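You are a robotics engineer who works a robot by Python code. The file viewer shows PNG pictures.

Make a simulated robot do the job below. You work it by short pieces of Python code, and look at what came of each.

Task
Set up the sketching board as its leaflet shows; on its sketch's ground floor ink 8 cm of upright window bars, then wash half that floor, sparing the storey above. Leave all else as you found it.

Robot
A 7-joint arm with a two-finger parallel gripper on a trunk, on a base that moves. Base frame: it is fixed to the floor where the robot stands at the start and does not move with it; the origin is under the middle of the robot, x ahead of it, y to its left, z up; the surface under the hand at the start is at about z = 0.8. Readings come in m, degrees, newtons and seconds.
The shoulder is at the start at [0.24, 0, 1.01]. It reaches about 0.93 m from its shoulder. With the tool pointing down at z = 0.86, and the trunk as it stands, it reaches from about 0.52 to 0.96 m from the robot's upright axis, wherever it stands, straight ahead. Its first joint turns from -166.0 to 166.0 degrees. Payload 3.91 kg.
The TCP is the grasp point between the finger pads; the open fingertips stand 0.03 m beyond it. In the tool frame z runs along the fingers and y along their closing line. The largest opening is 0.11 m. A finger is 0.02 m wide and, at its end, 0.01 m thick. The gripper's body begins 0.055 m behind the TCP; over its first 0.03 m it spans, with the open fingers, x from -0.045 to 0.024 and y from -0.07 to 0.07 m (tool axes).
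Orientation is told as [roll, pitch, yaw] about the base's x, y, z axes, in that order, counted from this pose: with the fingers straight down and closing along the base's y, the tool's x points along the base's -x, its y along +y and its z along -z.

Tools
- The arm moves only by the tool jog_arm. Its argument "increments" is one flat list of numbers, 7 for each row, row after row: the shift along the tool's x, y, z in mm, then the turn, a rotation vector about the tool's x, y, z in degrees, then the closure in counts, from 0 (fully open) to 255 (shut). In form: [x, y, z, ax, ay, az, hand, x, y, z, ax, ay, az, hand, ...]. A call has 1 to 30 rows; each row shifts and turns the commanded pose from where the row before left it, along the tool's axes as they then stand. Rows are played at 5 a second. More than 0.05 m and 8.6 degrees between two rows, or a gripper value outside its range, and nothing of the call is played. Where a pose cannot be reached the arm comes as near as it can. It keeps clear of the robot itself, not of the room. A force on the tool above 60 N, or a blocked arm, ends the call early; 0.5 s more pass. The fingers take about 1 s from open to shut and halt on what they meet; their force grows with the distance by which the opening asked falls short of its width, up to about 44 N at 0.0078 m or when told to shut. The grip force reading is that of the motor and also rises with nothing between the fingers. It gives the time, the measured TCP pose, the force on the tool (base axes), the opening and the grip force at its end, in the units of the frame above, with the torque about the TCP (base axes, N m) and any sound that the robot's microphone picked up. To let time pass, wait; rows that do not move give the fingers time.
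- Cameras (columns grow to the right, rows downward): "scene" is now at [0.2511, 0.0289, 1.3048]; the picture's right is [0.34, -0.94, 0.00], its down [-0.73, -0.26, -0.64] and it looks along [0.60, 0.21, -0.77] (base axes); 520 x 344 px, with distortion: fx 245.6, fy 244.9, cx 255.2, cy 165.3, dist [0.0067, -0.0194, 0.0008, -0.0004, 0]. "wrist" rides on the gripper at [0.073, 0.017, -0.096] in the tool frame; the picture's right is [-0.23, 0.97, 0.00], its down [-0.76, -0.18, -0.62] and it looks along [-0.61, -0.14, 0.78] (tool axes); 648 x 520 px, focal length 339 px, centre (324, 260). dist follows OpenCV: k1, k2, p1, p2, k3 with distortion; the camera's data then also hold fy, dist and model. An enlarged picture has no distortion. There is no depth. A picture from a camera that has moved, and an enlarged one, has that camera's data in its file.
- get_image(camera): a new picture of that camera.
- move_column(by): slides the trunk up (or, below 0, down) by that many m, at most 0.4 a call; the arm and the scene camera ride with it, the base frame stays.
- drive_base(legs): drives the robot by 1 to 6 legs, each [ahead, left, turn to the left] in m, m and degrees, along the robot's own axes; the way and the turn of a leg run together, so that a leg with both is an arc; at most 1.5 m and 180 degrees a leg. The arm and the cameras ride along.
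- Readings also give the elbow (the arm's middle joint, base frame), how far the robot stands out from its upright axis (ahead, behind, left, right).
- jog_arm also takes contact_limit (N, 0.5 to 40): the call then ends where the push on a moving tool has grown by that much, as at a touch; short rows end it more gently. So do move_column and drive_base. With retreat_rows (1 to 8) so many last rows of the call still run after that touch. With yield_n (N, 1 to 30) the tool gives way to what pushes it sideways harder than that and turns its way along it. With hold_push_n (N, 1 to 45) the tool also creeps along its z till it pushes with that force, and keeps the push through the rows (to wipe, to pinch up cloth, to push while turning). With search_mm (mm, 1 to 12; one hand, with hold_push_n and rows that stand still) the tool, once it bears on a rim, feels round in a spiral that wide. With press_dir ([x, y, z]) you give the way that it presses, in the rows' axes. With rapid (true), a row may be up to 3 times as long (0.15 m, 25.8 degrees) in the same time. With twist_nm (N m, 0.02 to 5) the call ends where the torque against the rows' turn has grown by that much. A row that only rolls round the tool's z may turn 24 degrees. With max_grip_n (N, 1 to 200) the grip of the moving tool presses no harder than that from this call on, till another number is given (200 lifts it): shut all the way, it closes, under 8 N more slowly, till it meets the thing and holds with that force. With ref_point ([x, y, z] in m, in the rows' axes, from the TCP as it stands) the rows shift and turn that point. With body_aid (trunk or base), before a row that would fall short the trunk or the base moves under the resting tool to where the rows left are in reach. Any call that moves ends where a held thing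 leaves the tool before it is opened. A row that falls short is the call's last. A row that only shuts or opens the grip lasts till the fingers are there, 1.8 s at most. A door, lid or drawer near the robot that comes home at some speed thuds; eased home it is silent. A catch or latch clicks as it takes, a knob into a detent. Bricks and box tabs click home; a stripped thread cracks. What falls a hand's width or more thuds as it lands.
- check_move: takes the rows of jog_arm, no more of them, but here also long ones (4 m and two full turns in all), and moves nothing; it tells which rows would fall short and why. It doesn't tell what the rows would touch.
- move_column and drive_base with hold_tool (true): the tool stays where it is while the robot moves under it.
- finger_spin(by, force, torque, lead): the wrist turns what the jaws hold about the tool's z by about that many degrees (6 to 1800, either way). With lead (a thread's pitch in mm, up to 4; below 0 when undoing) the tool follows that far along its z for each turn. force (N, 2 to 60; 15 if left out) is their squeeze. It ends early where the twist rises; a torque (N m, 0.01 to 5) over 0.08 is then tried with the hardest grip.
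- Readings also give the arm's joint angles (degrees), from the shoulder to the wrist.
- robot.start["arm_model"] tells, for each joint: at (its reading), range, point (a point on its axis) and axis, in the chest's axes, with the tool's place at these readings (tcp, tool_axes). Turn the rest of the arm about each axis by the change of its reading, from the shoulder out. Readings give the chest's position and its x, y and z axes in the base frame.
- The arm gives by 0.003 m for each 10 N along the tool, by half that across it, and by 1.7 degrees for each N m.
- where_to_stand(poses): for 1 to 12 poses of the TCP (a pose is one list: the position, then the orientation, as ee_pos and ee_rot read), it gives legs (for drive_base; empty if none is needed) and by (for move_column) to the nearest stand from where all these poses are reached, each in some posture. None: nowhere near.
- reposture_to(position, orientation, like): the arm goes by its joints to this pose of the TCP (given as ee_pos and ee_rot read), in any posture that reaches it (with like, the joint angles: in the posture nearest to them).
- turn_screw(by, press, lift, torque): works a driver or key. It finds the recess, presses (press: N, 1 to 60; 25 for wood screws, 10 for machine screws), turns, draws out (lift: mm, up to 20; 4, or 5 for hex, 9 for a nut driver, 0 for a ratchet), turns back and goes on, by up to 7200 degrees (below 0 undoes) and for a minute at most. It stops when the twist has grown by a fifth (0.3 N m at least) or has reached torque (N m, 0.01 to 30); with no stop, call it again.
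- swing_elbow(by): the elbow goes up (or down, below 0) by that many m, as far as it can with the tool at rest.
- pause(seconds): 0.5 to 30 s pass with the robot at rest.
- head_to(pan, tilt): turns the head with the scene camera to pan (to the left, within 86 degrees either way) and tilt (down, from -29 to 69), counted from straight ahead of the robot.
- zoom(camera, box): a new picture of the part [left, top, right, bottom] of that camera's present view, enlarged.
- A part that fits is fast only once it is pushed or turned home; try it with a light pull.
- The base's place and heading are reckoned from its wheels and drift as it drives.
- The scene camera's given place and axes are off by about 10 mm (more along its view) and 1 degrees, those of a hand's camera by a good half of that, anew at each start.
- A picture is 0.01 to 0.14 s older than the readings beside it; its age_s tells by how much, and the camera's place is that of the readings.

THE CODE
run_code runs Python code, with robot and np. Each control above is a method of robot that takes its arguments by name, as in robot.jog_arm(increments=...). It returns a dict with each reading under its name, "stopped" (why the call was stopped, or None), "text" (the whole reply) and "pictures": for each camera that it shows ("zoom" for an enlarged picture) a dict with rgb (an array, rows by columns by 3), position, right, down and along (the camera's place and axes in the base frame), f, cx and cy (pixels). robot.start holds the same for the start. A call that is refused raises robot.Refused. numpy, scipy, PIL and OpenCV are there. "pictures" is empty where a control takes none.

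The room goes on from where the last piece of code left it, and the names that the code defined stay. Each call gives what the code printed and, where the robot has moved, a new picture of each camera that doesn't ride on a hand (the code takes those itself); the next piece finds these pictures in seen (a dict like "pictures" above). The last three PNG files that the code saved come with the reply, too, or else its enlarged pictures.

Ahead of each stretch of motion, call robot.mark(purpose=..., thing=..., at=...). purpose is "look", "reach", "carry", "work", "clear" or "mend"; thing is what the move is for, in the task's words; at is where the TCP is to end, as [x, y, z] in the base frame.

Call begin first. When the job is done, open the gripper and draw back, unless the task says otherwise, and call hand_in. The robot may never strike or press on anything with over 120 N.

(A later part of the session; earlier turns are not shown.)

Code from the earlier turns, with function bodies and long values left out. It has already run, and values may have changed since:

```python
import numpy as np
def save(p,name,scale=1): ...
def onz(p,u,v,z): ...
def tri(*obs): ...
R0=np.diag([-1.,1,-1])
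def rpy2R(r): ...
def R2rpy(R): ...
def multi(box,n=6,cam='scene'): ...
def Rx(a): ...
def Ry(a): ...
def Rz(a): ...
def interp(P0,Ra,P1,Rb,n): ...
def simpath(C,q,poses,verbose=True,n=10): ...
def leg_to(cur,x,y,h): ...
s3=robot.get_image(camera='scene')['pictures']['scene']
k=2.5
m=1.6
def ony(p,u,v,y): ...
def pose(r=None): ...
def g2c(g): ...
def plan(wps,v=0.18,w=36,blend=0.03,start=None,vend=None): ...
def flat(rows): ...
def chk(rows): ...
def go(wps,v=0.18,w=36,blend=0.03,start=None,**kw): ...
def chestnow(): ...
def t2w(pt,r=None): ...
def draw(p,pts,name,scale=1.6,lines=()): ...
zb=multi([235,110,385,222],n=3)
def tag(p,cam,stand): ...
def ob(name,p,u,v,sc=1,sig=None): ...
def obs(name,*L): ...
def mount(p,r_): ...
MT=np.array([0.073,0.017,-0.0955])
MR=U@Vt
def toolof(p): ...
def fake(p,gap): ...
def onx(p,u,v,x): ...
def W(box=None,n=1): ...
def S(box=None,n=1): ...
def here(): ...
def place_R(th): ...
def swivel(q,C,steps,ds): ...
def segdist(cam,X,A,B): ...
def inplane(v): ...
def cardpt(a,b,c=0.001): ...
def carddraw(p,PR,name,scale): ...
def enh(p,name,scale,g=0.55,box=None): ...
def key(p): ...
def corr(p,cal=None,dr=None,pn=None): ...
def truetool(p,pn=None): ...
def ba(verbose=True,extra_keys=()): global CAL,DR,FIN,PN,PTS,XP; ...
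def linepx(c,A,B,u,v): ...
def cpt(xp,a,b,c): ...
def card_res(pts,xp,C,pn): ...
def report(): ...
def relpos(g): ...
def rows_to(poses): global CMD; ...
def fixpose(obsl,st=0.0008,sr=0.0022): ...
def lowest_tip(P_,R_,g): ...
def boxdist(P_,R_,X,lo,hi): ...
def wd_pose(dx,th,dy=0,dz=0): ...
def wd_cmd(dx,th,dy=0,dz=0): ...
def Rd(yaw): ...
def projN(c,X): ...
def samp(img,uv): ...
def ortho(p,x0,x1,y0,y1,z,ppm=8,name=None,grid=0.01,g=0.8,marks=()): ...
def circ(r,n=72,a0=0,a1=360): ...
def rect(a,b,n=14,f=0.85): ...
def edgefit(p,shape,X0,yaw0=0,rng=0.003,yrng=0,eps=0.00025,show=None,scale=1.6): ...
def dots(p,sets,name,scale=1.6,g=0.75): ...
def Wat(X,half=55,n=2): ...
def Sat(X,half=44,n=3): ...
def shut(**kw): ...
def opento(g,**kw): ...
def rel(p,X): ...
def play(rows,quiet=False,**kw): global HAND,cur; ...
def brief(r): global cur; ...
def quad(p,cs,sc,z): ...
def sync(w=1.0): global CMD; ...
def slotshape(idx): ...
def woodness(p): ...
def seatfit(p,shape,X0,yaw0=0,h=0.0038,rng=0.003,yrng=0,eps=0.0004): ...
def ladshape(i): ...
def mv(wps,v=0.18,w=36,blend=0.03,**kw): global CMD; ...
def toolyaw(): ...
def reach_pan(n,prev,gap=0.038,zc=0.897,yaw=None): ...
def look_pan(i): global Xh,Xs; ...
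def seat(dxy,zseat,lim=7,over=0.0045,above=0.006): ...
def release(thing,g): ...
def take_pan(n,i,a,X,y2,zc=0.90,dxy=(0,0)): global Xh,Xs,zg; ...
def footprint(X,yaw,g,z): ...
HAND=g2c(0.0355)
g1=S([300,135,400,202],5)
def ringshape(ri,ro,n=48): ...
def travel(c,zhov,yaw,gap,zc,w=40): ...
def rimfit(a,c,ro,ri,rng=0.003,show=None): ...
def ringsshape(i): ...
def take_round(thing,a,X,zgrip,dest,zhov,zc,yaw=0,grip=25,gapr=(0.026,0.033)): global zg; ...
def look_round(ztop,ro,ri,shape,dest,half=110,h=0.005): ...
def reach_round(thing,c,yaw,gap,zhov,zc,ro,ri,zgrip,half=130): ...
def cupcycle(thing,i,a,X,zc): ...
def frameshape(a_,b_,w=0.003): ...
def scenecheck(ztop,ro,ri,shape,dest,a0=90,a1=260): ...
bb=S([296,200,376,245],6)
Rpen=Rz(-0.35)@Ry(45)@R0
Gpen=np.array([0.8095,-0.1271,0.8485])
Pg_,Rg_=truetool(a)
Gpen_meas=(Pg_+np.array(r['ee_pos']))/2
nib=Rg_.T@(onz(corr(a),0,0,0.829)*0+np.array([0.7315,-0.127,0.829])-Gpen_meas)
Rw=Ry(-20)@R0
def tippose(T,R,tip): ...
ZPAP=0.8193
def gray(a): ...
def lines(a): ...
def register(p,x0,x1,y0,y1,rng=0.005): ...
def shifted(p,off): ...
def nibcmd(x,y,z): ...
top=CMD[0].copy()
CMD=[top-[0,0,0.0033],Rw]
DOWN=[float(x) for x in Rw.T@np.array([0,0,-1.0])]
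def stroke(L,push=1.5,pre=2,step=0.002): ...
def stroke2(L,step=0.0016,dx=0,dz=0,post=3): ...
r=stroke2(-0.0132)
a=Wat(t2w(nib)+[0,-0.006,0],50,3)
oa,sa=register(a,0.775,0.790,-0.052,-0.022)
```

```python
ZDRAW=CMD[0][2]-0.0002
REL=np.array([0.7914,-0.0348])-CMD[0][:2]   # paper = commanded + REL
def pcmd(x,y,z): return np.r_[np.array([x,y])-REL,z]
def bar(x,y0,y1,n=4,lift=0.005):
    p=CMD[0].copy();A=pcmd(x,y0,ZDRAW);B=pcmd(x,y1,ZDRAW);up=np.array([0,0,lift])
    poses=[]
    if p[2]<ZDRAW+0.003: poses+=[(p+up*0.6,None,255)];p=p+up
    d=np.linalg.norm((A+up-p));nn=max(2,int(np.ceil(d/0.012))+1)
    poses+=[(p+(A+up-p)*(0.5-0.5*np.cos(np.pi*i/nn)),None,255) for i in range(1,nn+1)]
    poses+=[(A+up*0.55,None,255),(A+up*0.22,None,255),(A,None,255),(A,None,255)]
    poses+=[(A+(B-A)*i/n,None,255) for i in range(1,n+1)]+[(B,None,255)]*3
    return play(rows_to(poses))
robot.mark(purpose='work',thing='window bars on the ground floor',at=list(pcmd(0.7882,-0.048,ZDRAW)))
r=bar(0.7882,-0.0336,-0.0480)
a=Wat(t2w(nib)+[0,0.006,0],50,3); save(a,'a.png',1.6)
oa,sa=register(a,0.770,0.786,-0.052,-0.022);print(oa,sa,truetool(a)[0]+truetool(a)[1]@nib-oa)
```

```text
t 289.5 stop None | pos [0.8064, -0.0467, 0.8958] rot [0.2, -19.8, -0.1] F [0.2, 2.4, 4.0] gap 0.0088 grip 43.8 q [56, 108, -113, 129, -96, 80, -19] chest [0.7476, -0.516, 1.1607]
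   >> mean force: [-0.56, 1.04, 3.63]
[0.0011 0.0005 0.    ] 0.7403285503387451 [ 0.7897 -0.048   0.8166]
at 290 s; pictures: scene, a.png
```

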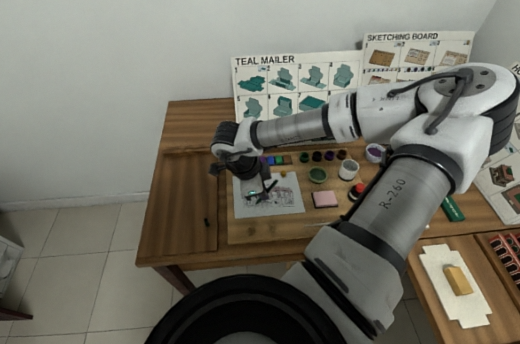

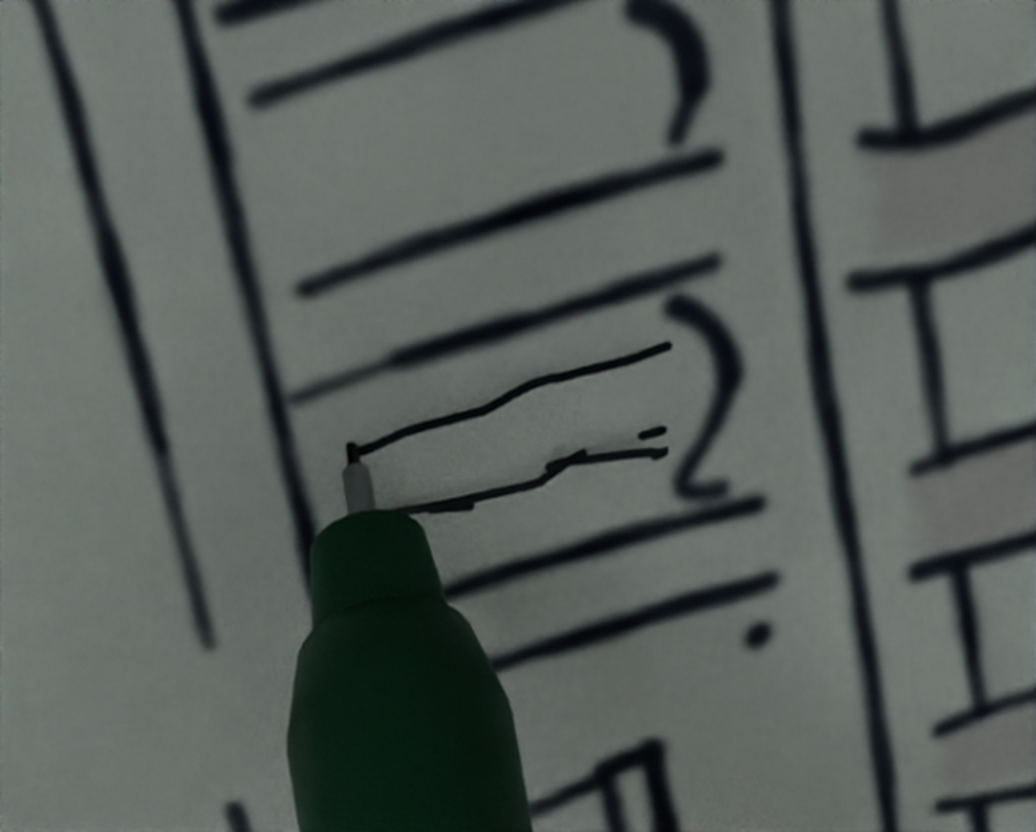

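```python
robot.mark(purpose='work',thing='window bars on the ground floor',at=list(pcmd(0.7682,-0.047,ZDRAW)))
r=bar(0.7769,-0.0328,-0.0478)
if 1.5<r['contact_force'][2]<6: r=bar(0.7677,-0.0330,-0.0472)
a=Wat(t2w(nib)+[0.008,0.006,0],65,3); save(a,'a.png',1.6)
b=Sat([0.78,-0.04,ZPAP],20,8); save(b,'b.png',2)
```

```text
t 292.6 stop None | pos [0.7942, -0.0473, 0.8953] rot [0.3, -19.8, -0.2] F [-0.4, 1.4, 4.3] gap 0.0088 grip 43.8 q [54, 108, -112, 129, -96, 80, -17] chest [0.7476, -0.516, 1.1607]
   >> mean force: [-0.29, 2.08, 3.4]
t 295.7 stop None | pos [0.7849, -0.0448, 0.8966] rot [0.3, -19.7, -0.1] F [-0.7, 1.6, 3.4] gap 0.0088 grip 43.9 q [53, 108, -112, 128, -95, 81, -16] chest [0.7476, -0.516, 1.1607]
   >> mean force: [-0.08, 1.03, 3.17]
at 296 s; pictures: scene, a.png, b.png
```

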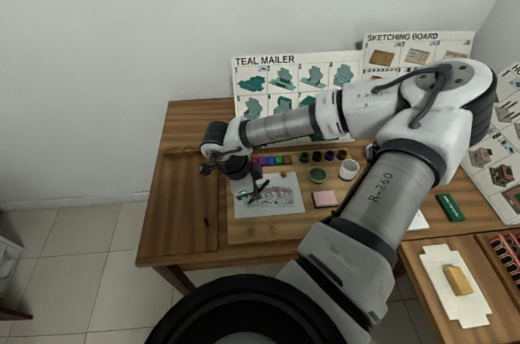

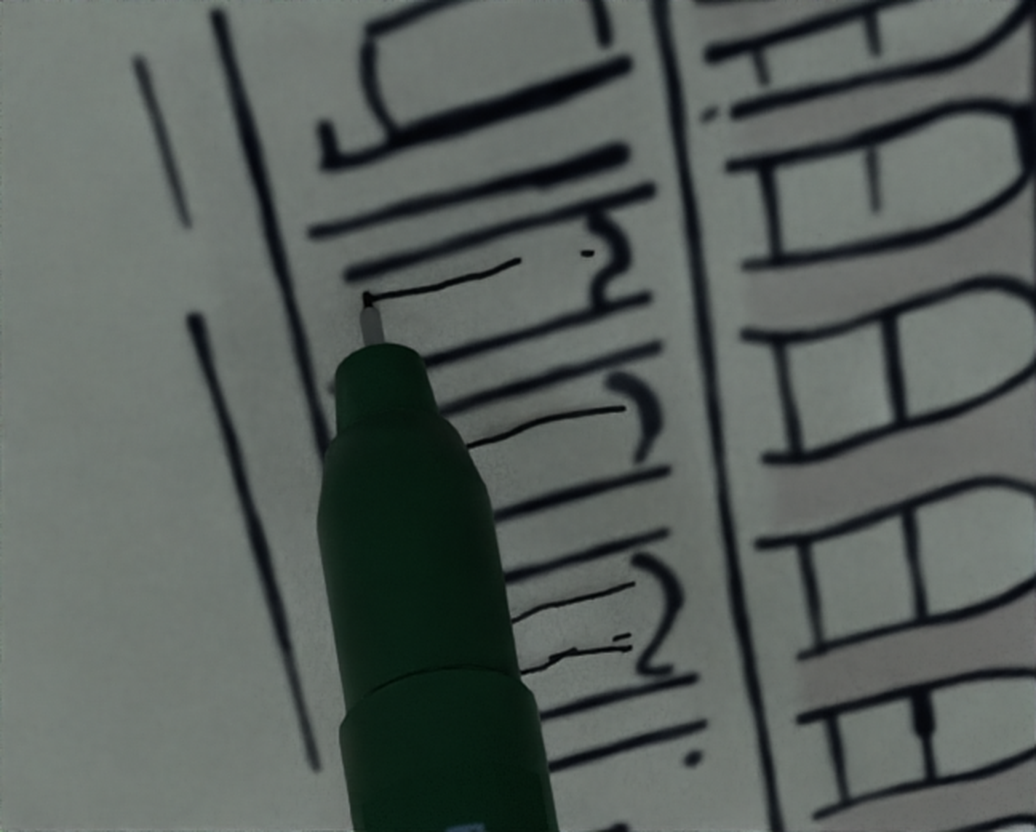

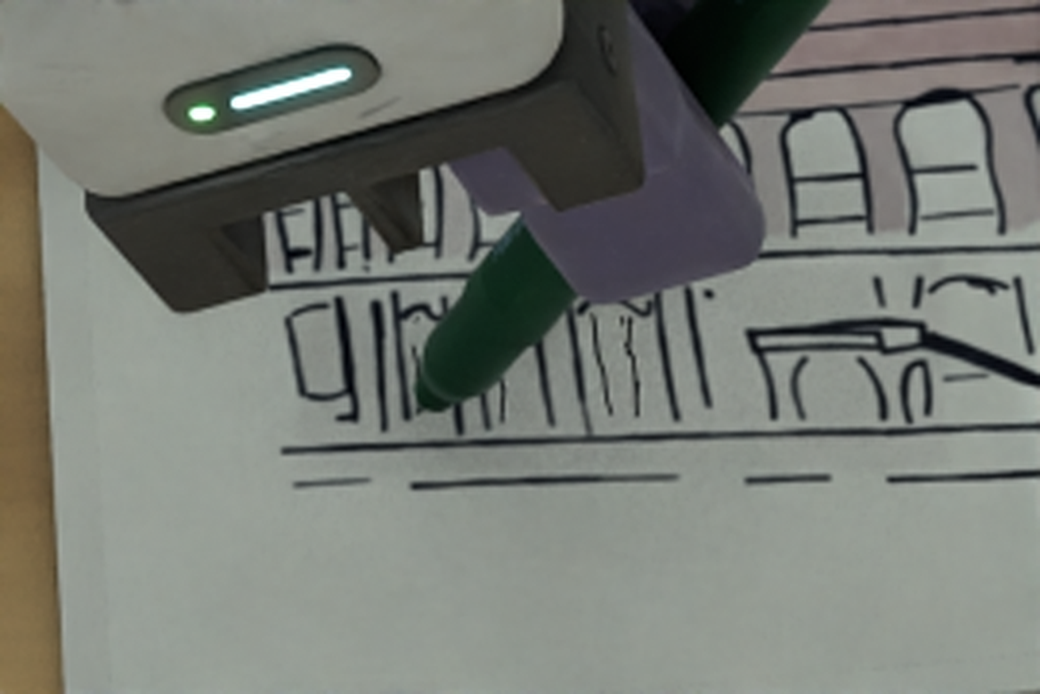

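```python
robot.mark(purpose='mend',thing='window bars on the ground floor',at=list(CMD[0]+[0,0.014,0]))
ZDRAW-=0.0004
p0=CMD[0].copy();p0[2]=ZDRAW;e=np.array([0.0003,0.0142,0])
r=play(rows_to([(p0,None,255)]+[(p0+e*i/4,None,255) for i in range(1,5)]+[(p0+e,None,255)]*2))
robot.mark(purpose='work',thing='window bars on the ground floor',at=list(pcmd(0.8685,-0.053,ZDRAW)))
r=mv([(CMD[0]+[0,0,0.008],None,None,0.04),(pcmd(0.8683,-0.0355,ZDRAW+0.008),None,None,0.1),(pcmd(0.8683,-0.0355,ZDRAW+0.005),None,None,0.03)],blend=0.02)
a=Wat(t2w(nib)+[-0.005,-0.005,0],65,3); save(a,'a.png',1.6)
b=Sat([0.865,-0.04,ZPAP],20,8); save(b,'b.png',2)
c_=Sat([0.78,-0.04,ZPAP],20,8); save(c_,'c.png',2)
oa,sa=register(a,0.838,0.866,-0.058,-0.022);print(oa,sa,truetool(a)[0]+truetool(a)[1]@nib-oa)
```

```text
t 297.2 stop None | pos [0.7846, -0.0324, 0.8964] rot [-0.2, -19.8, 0.2] F [-0.6, -2.1, 4.0] gap 0.0088 grip 43.9 q [52, 108, -112, 126, -95, 81, -18] chest [0.7476, -0.5161, 1.1607]
   >> mean force: [-0.08, -2.23, 3.73]
t 299.1 stop None | pos [0.8861, -0.0348, 0.899] rot [0.1, -19.9, 0.0] F [-0.7, -0.2, -0.4] gap 0.0088 grip 44.3 q [67, 107, -112, 126, -99, 79, -32] chest [0.7474, -0.5158, 1.1604]
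[0.0015 0.0014 0.    ] 0.7301123142242432 [ 0.8681 -0.0363  0.8217]
at 299 s; pictures: scene, a.png, b.png, c.png
```

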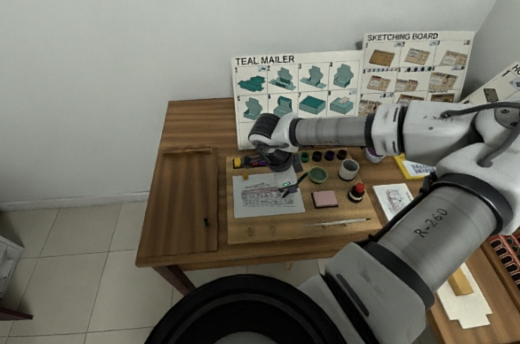

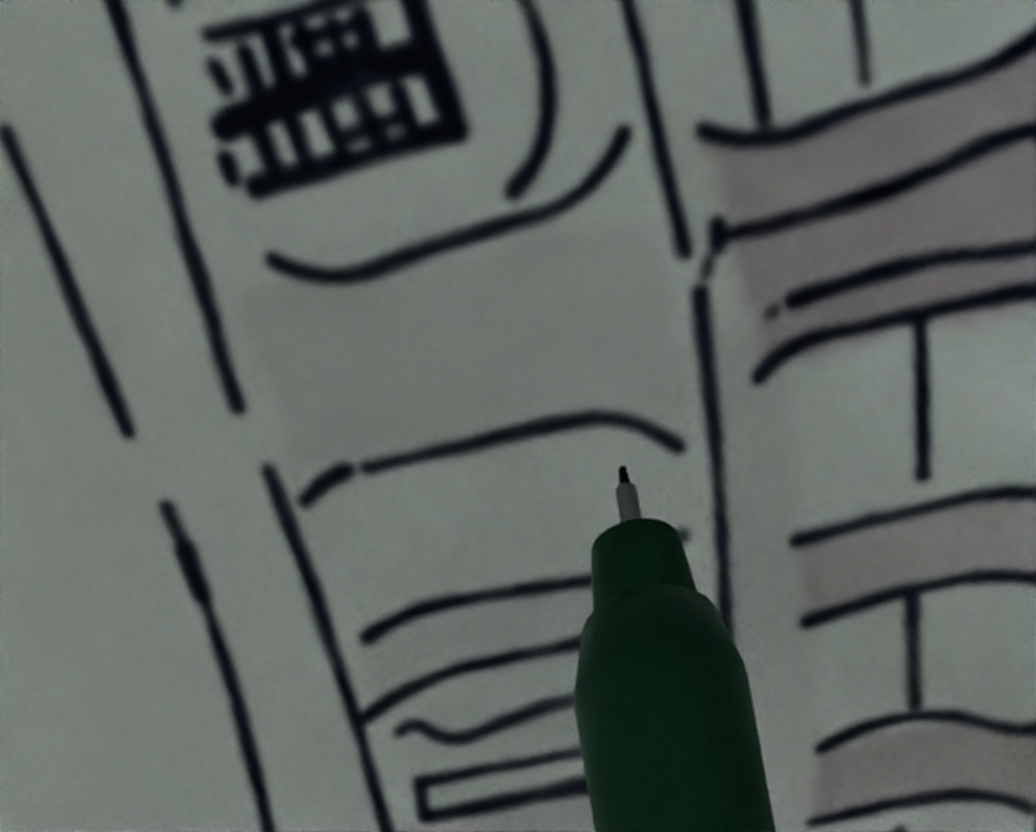

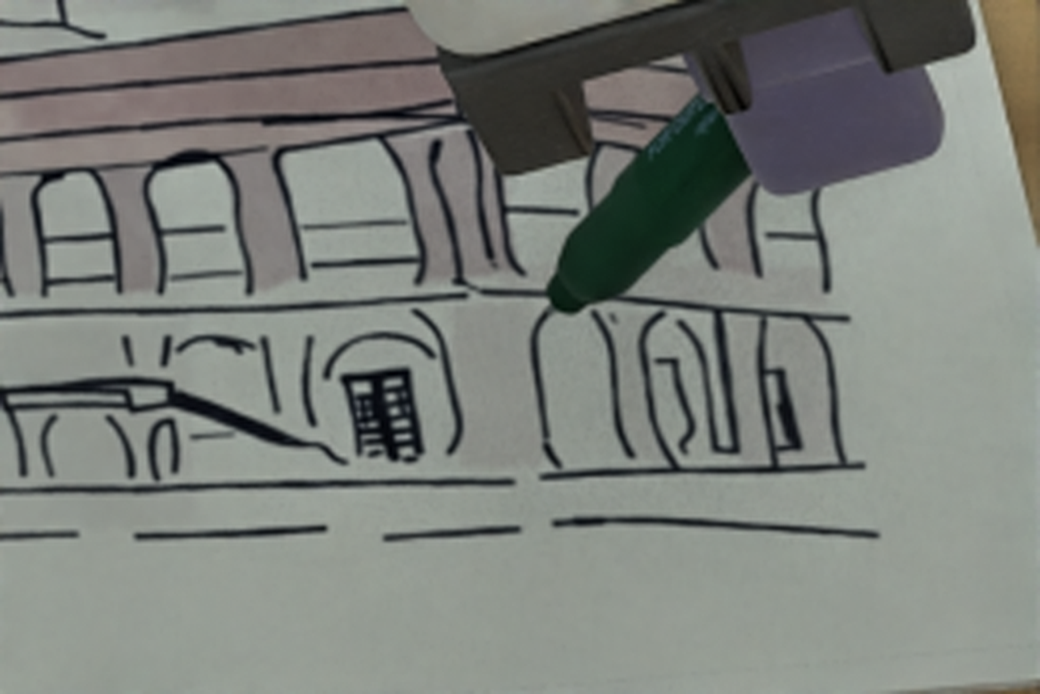

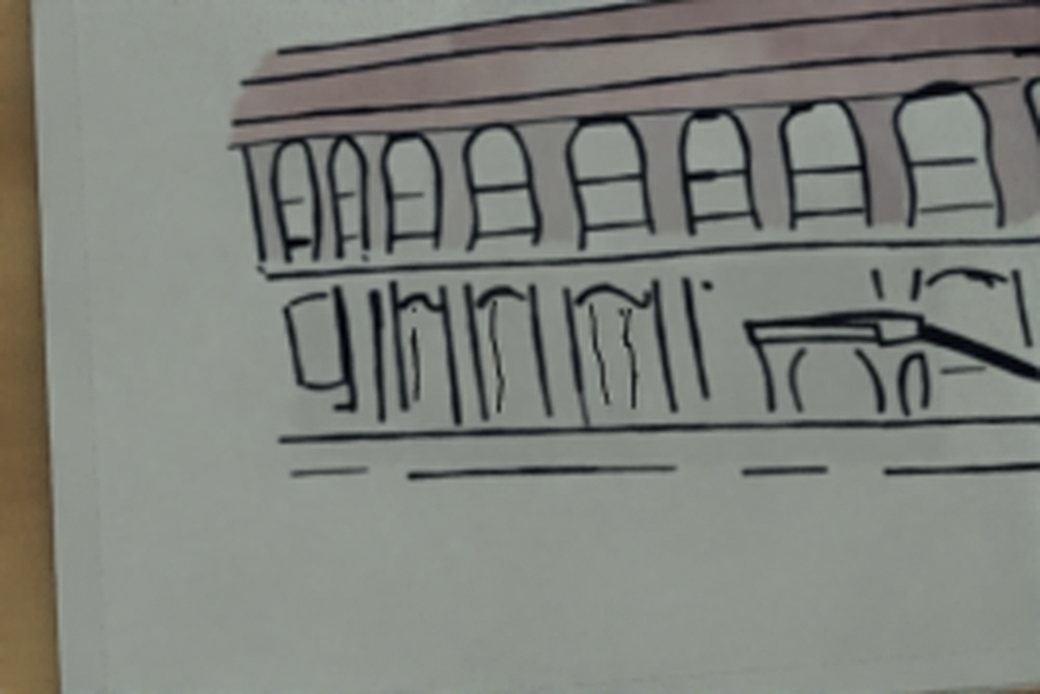

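```python
ob_,sb=register(b,0.83,0.866,-0.06,-0.028);N,e=tri((shifted(a,oa),623/m,467/m),(shifted(b,ob_),549/2,313/2));print(N,e,ob_)
ZDRAW-=0.0001
r=bar(0.8682,-0.0352,-0.0533,n=5)
a=Wat(t2w(nib)+[0,0.008,0],55,3); save(a,'a.png',1.6)
```

```text
[ 0.8674 -0.0363  0.8226] [0.0004, 0.0004] [-0.0005  0.0004  0.    ]
t 302.0 stop None | pos [0.885, -0.0527, 0.8966] rot [0.3, -19.9, -0.1] F [0.8, 1.6, 3.0] gap 0.0088 grip 44.4 q [69, 108, -112, 129, -100, 79, -30] chest [0.7475, -0.516, 1.1605]
   >> mean force: [-0.21, 1.39, 3.36]
at 302 s; pictures: scene, a.png
```

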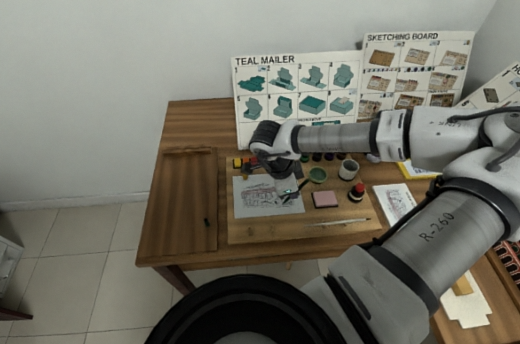

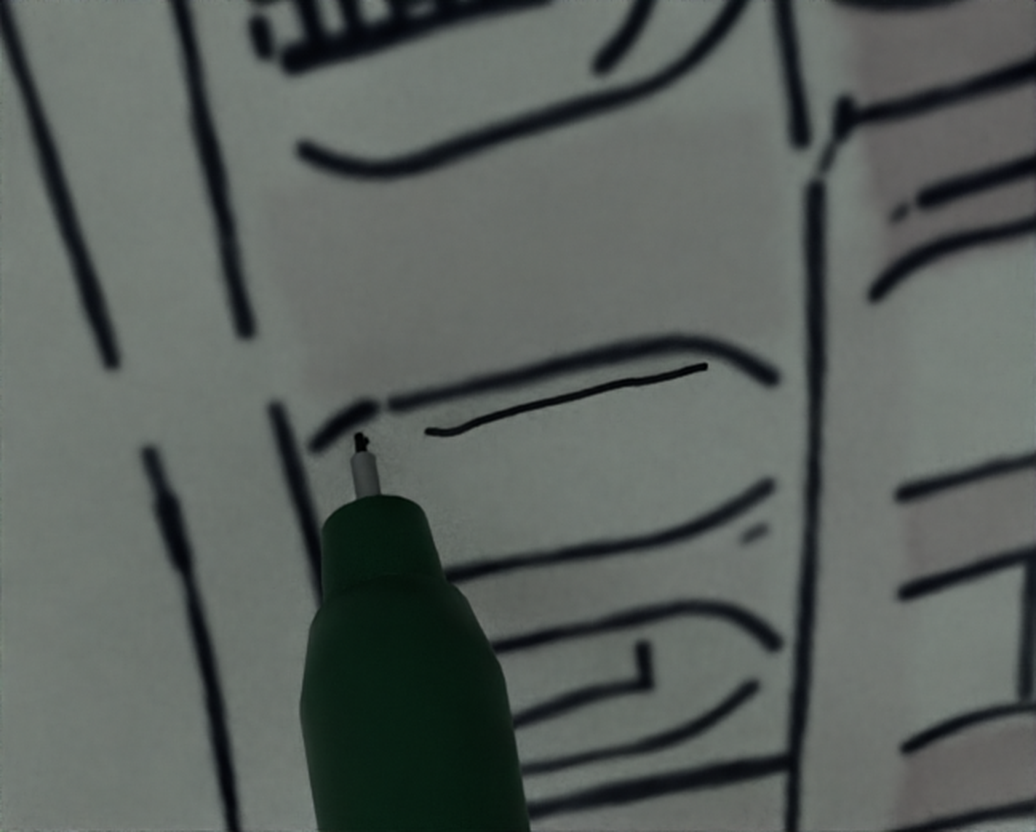

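```python
ZDRAW-=0.0005
p0=CMD[0].copy();p0[2]=ZDRAW;e=np.array([0.0,0.006,0])
r=play(rows_to([(p0,None,255)]+[(p0+e*i/2,None,255) for i in range(1,3)]+[(p0+e,None,255)]*2))
if r['contact_force'][2]<8: r=bar(0.8718,-0.0343,-0.0533,n=5,lift=0.0055)
a=Wat(t2w(nib)+[0,0.008,0],55,3); save(a,'a.png',1.6)
```

```text
t 303.1 stop None | pos [0.8851, -0.0481, 0.8958] rot [-0.7, -19.8, 0.4] F [0.5, -4.3, 7.6] gap 0.0088 grip 44.3 q [68, 107, -112, 127, -100, 79, -31] chest [0.7475, -0.5157, 1.1607]
   >> mean force: [0.57, -3.91, 6.91]
t 306.4 stop None | pos [0.8894, -0.0508, 0.8952] rot [0.6, -19.8, -0.3] F [-0.2, 2.7, 5.5] gap 0.0088 grip 44.0 q [70, 107, -112, 128, -101, 79, -31] chest [0.7475, -0.5152, 1.1599]
   >> mean force: [-0.45, 3.43, 5.84]
at 306 s; pictures: scene, a.png
```

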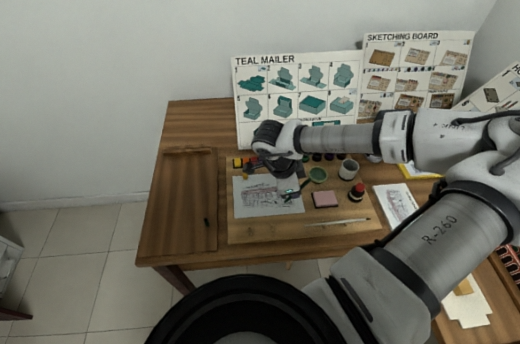

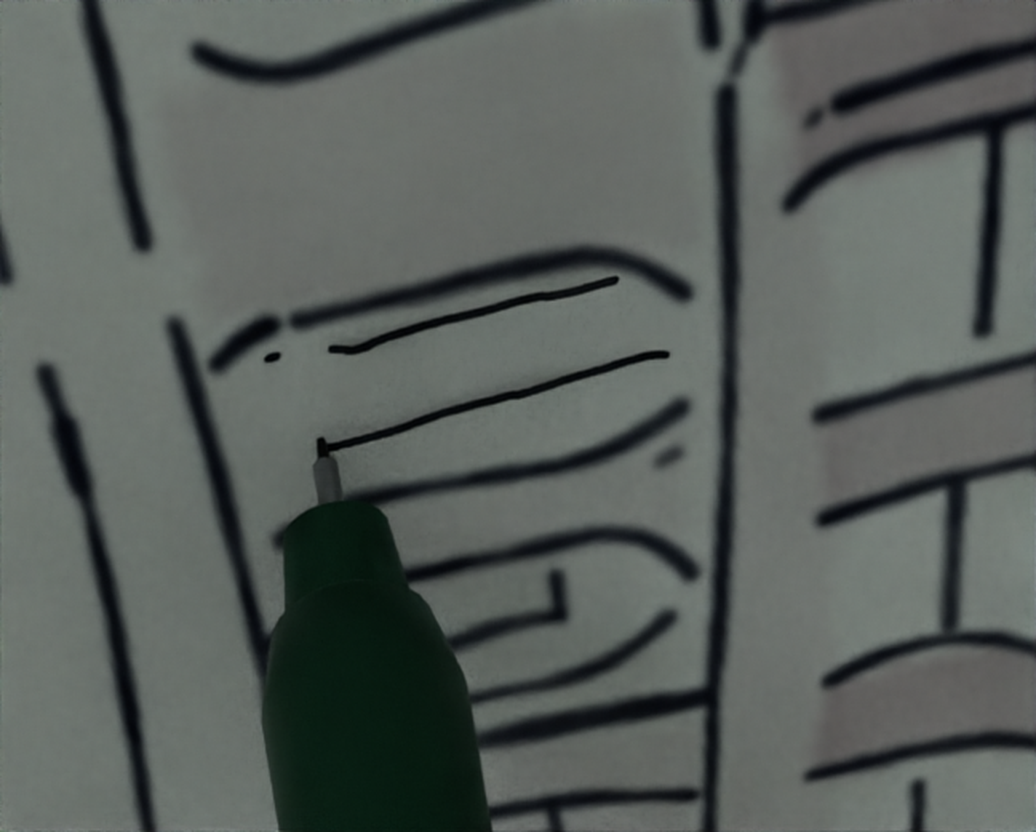

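```python
ca=corr(a)
for n,(A,B) in dict(B5=((616,280),(332,349)),B6=((667,354),(323,448))).items():
    P1,P2=onz(ca,A[0]/m,A[1]/m,ZPAP),onz(ca,B[0]/m,B[1]/m,ZPAP);print(n,P1,P2,np.linalg.norm(P1-P2))
c_=Sat([0.78,-0.04,ZPAP],20,10); oc,sc=register(c_,0.75,0.81,-0.058,-0.02);print(oc,sc)
_=ortho(c_,0.75,0.84,-0.056,-0.024,ZPAP,14,'a.png',0.005,1.0)
```

```text
B5 [ 0.8678 -0.0368  0.8193] [ 0.8673 -0.0492  0.8193] 0.01245147589899364
B6 [ 0.8715 -0.0352  0.8193] [ 0.8714 -0.0508  0.8193] 0.015529545196168852
[-0.0006 -0.0003  0.    ] 0.9289131760597229
at 306 s; pictures: a.png
```

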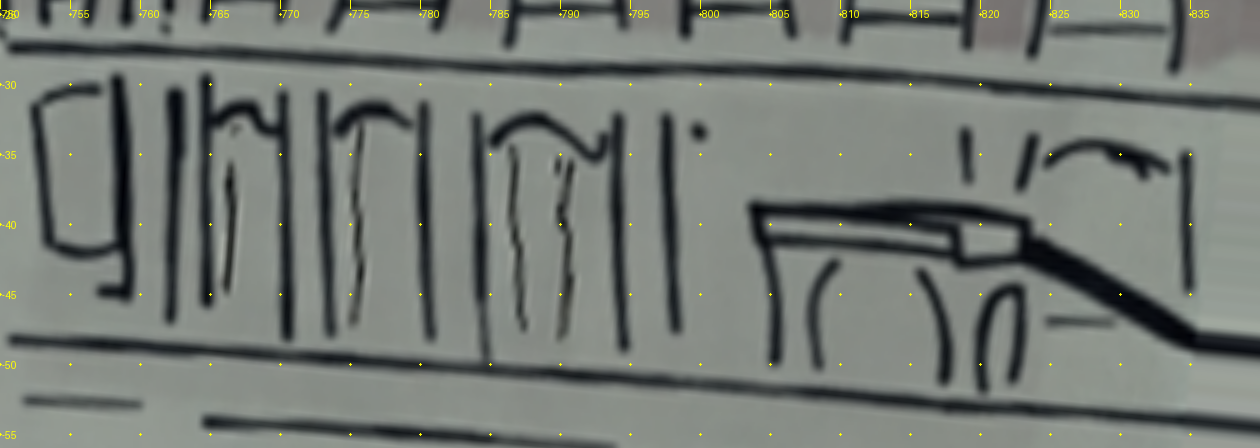

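```python
robot.mark(purpose='work',thing='window bars on the ground floor',at=list(pcmd(0.757,-0.041,ZDRAW)))
zd=ZDRAW;ZDRAW=zd+0.0007
r=bar(0.8328,-0.0366,-0.0458,n=3,lift=0.007)
a=Wat(t2w(nib)+[0,0.005,0],45,3); save(a,'b.png',1.2)
ZDRAW=zd+0.0011
r=bar(0.7570,-0.0308,-0.0418,n=3,lift=0.007)
a=Wat(t2w(nib)+[0,0.005,0],45,3); save(a,'a.png',1.2)
```

```text
t 309.7 stop None | pos [0.8502, -0.0449, 0.8967] rot [0.3, -19.9, -0.2] F [0.3, 1.6, 4.0] gap 0.0088 grip 43.8 q [64, 106, -111, 128, -99, 81, -26] chest [0.7476, -0.5152, 1.1599]
   >> mean force: [0.28, 1.88, 3.3]
t 313.6 stop None | pos [0.7751, -0.0411, 0.8949] rot [0.2, -19.8, -0.2] F [0.1, 0.4, 2.4] gap 0.0088 grip 43.8 q [52, 104, -110, 127, -96, 84, -16] chest [0.7476, -0.5152, 1.1599]
   >> mean force: [-0.2, 1.14, 2.34]
at 314 s; pictures: scene, b.png, a.png
```

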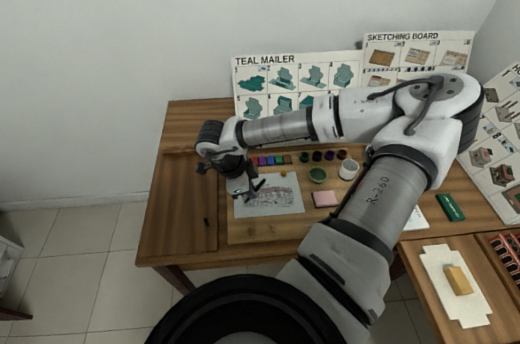

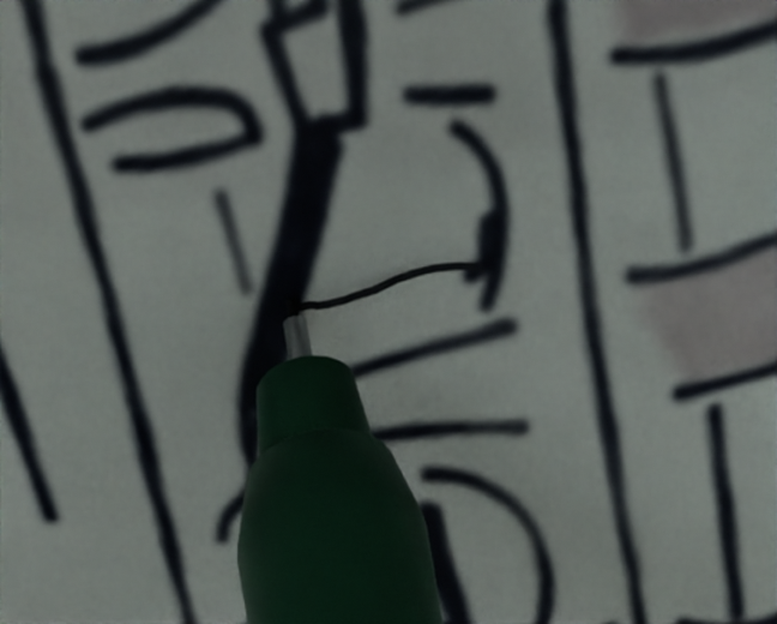

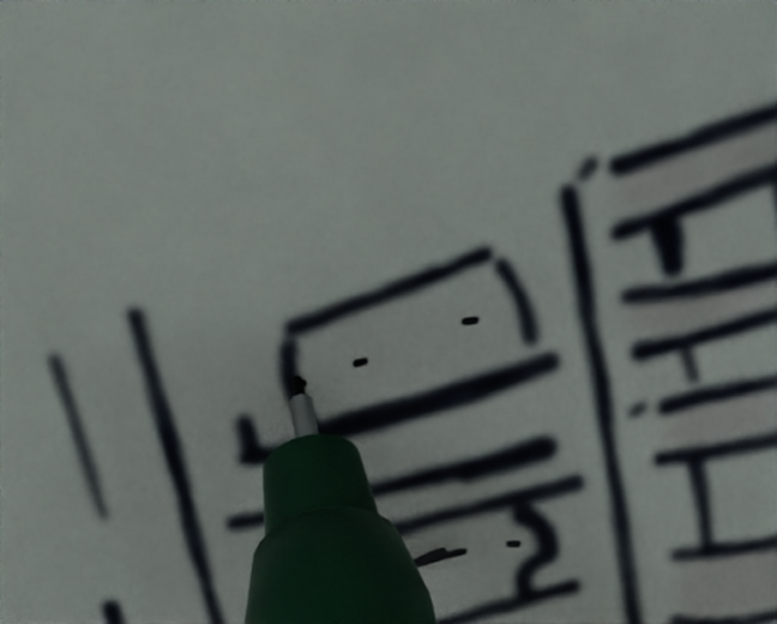

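```python
robot.mark(purpose='mend',thing='window bars on the ground floor',at=list(CMD[0]+[0,0.011,0]))
ZDRAW-=0.0007
p0=CMD[0].copy();p0[2]=ZDRAW;e=np.array([0.0,0.0112,0])
r=play(rows_to([(p0,None,255)]+[(p0+e*i/6,None,255) for i in range(1,7)]+[(p0+e,None,255)]*2))
a=Wat(t2w(nib)+[0,-0.005,0],45,3); save(a,'a.png',1.2)
```

```text
t 315.5 stop None | pos [0.7735, -0.0293, 0.8959] rot [-0.1, -19.8, 0.1] F [0.2, -2.1, 4.0] gap 0.0088 grip 44.9 q [51, 104, -110, 125, -96, 84, -17] chest [0.7476, -0.5153, 1.1599]
   >> mean force: [-0.62, -1.61, 2.97]
at 316 s; pictures: scene, a.png
```

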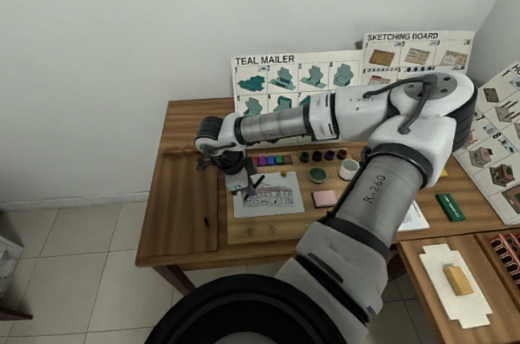

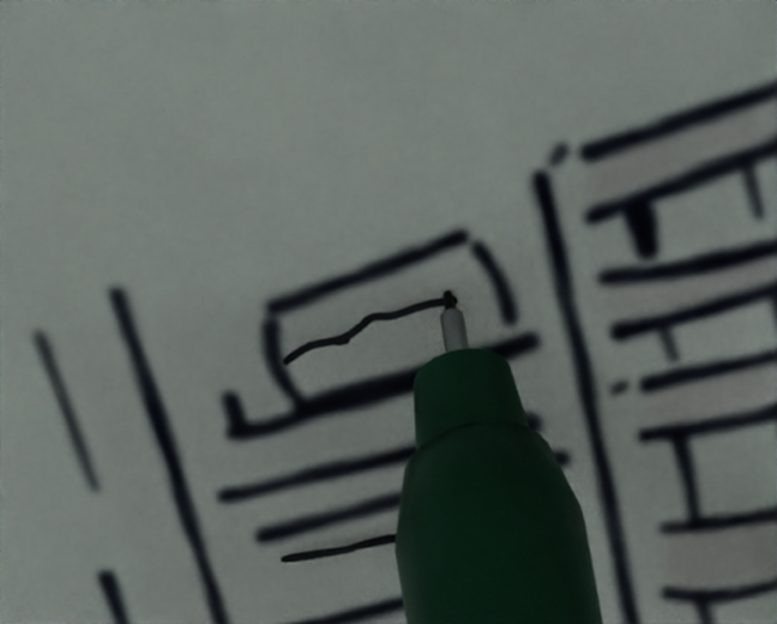

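```python
robot.mark(purpose='carry',thing='pen',at=list(Gpen))
Pm=(truetool(W())[0]+np.array(cur['ee_pos']))/2; print(Pm-CMD[0]); CMD=[Pm-[0,0,0.001],Rw]
r=mv([(CMD[0]+[0,0,0.02],None,None,0.06),(tippose([0.745,-0.075,0.862],Ry(5)@R0,nib),Ry(5)@R0),(Gpen+[0,0,0.035],Rpen),(Gpen+[0,0,0.014],None,None,0.05)]);print(sync(0.8))
a=W([220,0,440,260],3);Pt,Rt=truetool(a)
dots(a,[Pt+Rt@nib],'a.png')
c_=Sat([0.80,-0.04,ZPAP],40,6); save(c_,'b.png',2.5)
print(Pt, Gpen_meas)
```

```text
[-0.0016 -0.0003  0.0006]
t 319.0 stop None | pos [0.8089, -0.1263, 0.8623] rot [0.0, 45.0, -0.6] F [0.2, 0.1, -0.8] gap 0.0088 grip 43.9 q [102, 75, -109, 126, -70, 66, -74] chest [0.7478, -0.5145, 1.1628]
[-0.0001  0.0005 -0.0006]
[ 0.8099 -0.1269  0.8616] [ 0.8087 -0.1276  0.848 ]
at 319 s; pictures: scene, a.png, b.png
```

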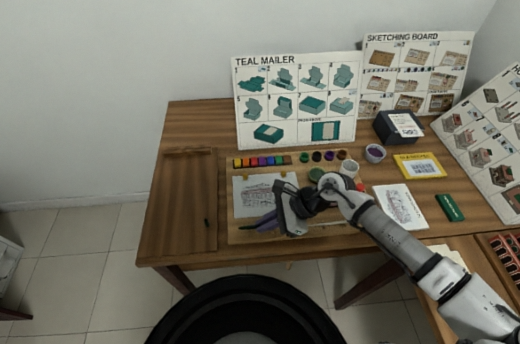

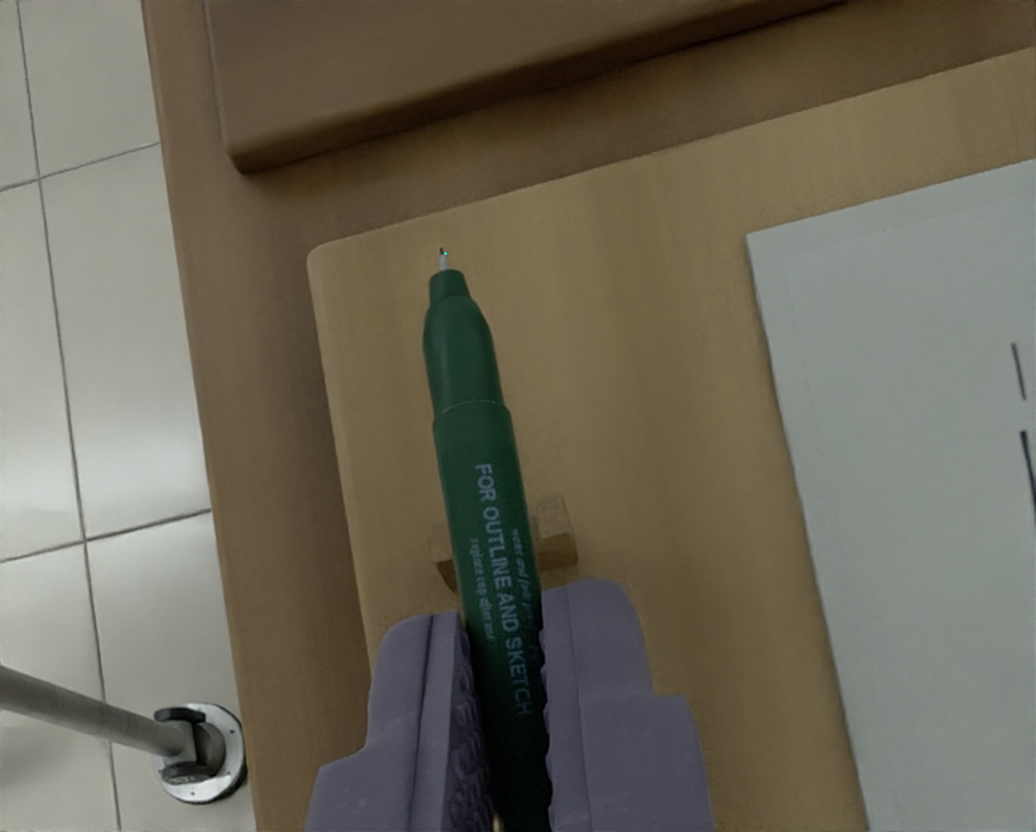

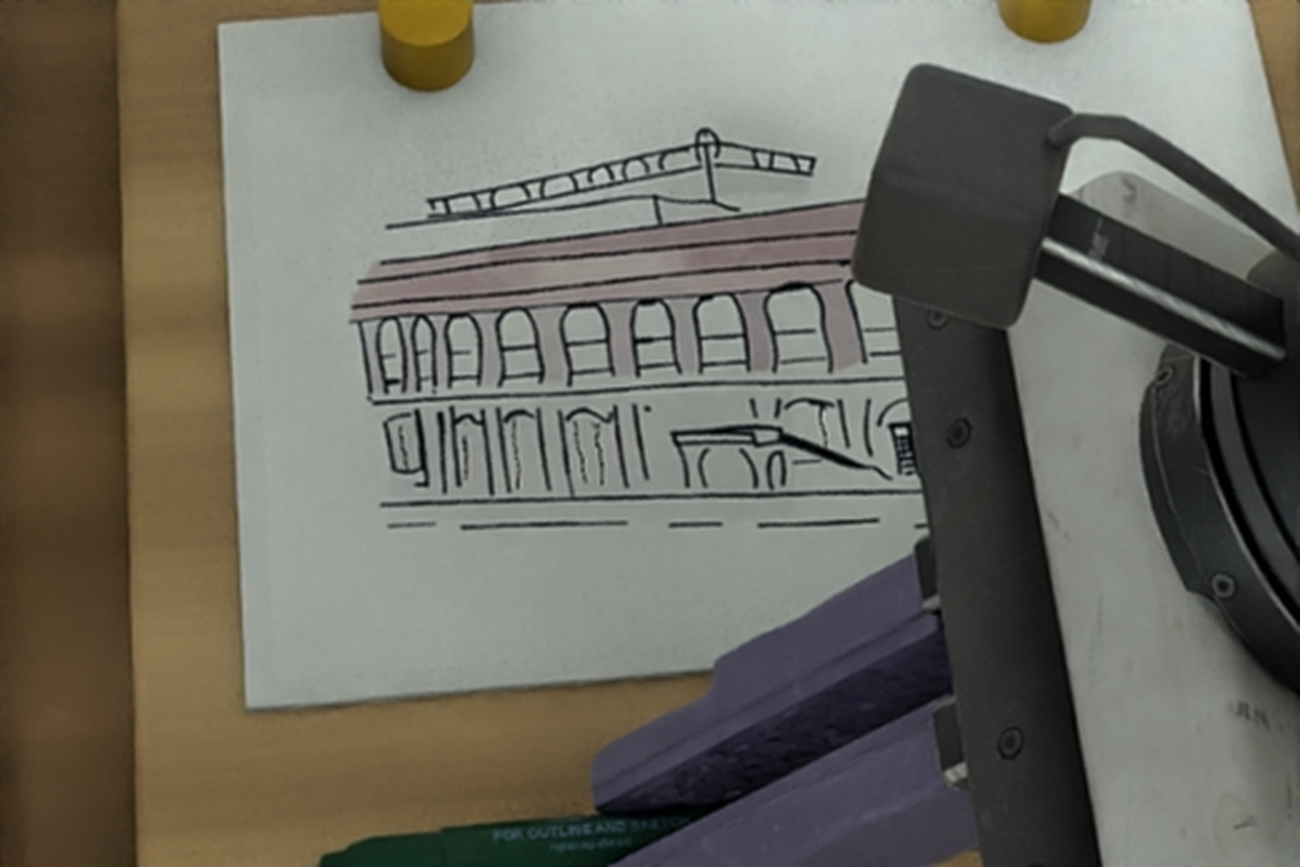

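```python
def camfrom(p,P_,R_):
    q=dict(p);Rc=R_@MR;q.update(position=P_+R_@MT,right=Rc[:,0],down=Rc[:,1],along=Rc[:,2]);return q
c_then=onz(corr(camfrom(a,Pg_,Rg_)),757/m,192/m,ZPAP)-Pg_; c_now=onz(corr(a),747/m,234/m,ZPAP)-Pt
d=(c_now-c_then)[:2];print(c_then,c_now,d)
tgt=np.r_[CMD[0][:2]+np.clip(d*[0.5,1],-0.002,0.002),0.8478]
r=mv([(tgt+[0,0,0.006],None,None,0.025),(tgt,None,None,0.012)],blend=0.015,contact_limit=3)
a=W([220,0,440,260],2); save(a,'a.png',1.2)
```

```text
[-0.0807  0.0431 -0.0286] [-0.0837  0.0429 -0.0423] [-0.003  -0.0001]
t 320.7 stop stopped in row 5: the force on the tool changed by as much as was asked; the commanded pose now lies on the row's line, as far along as the tool got | pos [0.8086, -0.1263, 0.8481] rot [0.0, 45.0, -0.5] F [0.1, -0.3, 1.2] gap 0.0088 grip 44.0 q [102, 75, -111, 126, -72, 65, -74] chest [0.7478, -0.5145, 1.1629]
   >> stopped in row 5: the force on the tool changed by as much as was asked; the commanded pose now lies on the row's line, as far along as the tool got
at 321 s; pictures: scene, a.png
```

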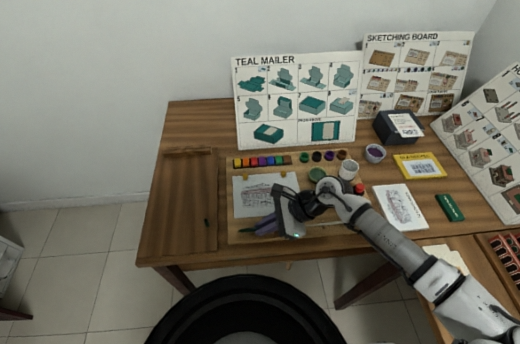

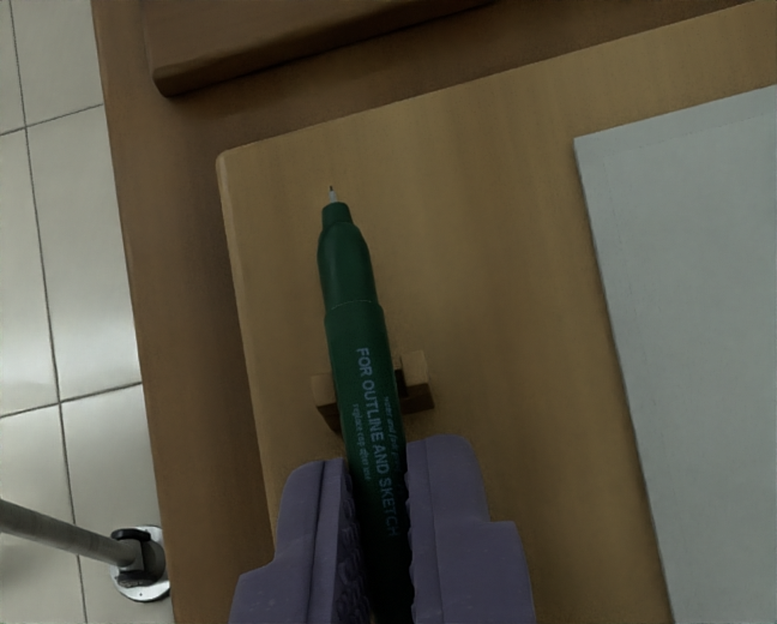

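```python
_=ortho(bb,0.90,1.11,-0.15,-0.105,0.8275,6,'a.png',0.01,0.9)
print('bowl rim',tri((corr(zb),790/k,8/k),(corr(g1),995/k,191/k)))
for z in (0.83,0.835,0.84):
    print(z,[onz(corr(g1),u/k,v/k,z)[:2] for u,v in ((995,191),(864,165),(1127,218))],onz(corr(zb),790/k,8/k,z)[:2],onz(corr(s3),0,0,z)[:0])
bw=S([355,135,400,170],6);save(bw,'b.png',2)
w_=tag(S([330,60,520,186],2),'s',3);save(w_,'c.png',2)
```

```text
bowl rim (array([1.2081, 0.1076, 0.8345]), [0.0005, 0.0005])
0.83 [array([1.2111, 0.1108]), array([1.1809, 0.123 ]), array([1.241 , 0.0984])] [1.2154 0.111 ] []
0.835 [array([1.2074, 0.1067]), array([1.1774, 0.1188]), array([1.2371, 0.0943])] [1.2079 0.1078] []
0.84 [array([1.2037, 0.1025]), array([1.174 , 0.1145]), array([1.2331, 0.0903])] [1.2005 0.1047] []
at 321 s; pictures: a.png, b.png, c.png
```

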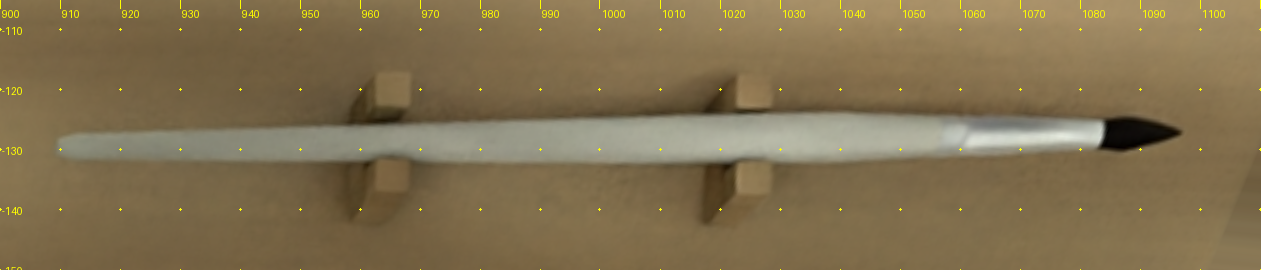

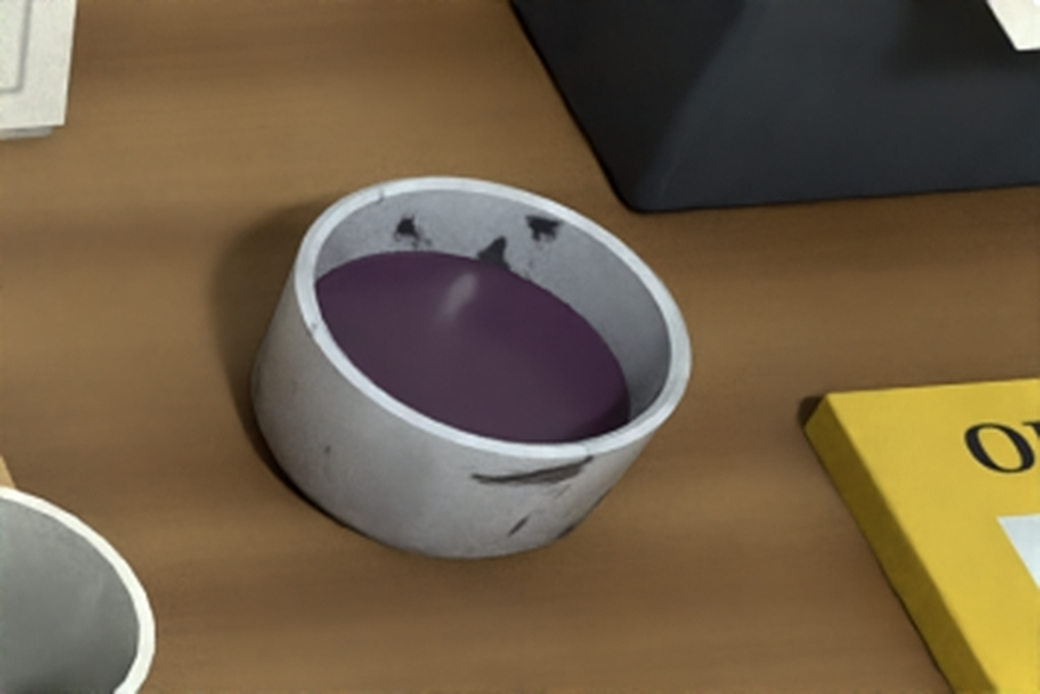

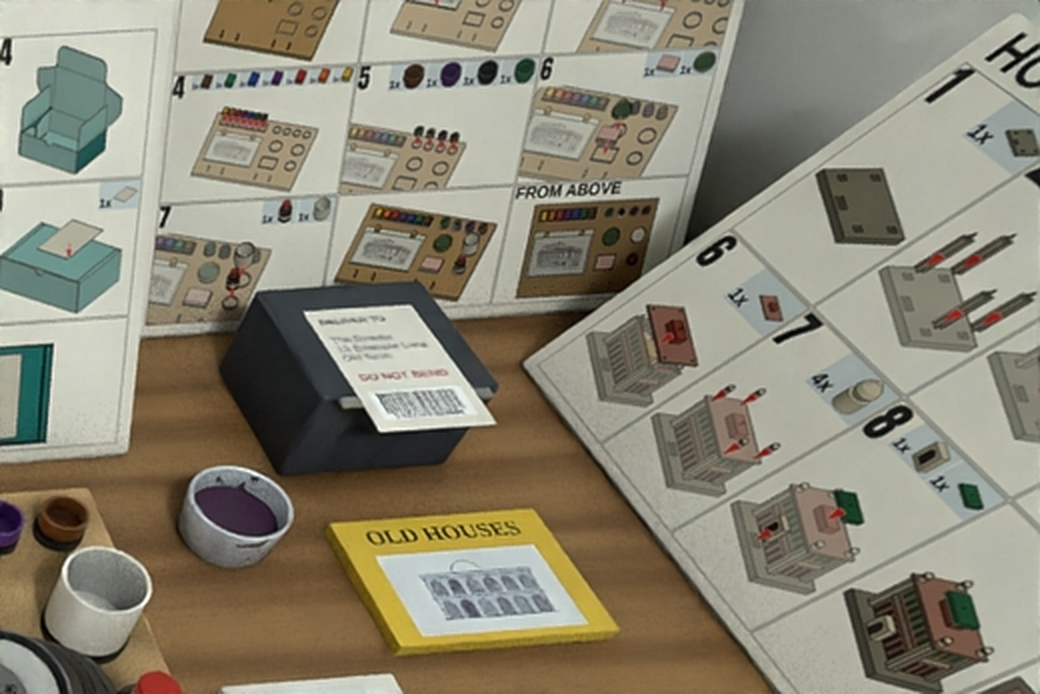

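```python
print(CMD[0], R2rpy(CMD[1]), HAND)
import inspect
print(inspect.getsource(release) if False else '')
p=Sat(np.array([0.90,-0.128,0.83]),0.22,'s_now') if False else None
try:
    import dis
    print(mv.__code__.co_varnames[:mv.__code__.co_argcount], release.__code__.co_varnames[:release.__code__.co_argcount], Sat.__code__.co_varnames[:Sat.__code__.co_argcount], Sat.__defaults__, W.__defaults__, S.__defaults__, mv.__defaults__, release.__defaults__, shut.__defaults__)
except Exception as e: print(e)
print(cur.keys())
print(cur['ee_pos'],cur['ee_rot'])
```

```text
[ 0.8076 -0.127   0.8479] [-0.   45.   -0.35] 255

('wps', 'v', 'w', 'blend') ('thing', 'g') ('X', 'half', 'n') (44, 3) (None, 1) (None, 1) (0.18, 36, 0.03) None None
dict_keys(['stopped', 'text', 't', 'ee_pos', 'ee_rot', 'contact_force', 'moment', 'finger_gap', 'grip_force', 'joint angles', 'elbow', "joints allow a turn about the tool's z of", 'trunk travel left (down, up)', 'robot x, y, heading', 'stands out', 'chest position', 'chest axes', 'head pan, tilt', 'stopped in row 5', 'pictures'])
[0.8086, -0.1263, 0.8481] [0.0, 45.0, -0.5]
at 321 s; pictures: none, as the robot has not moved
```

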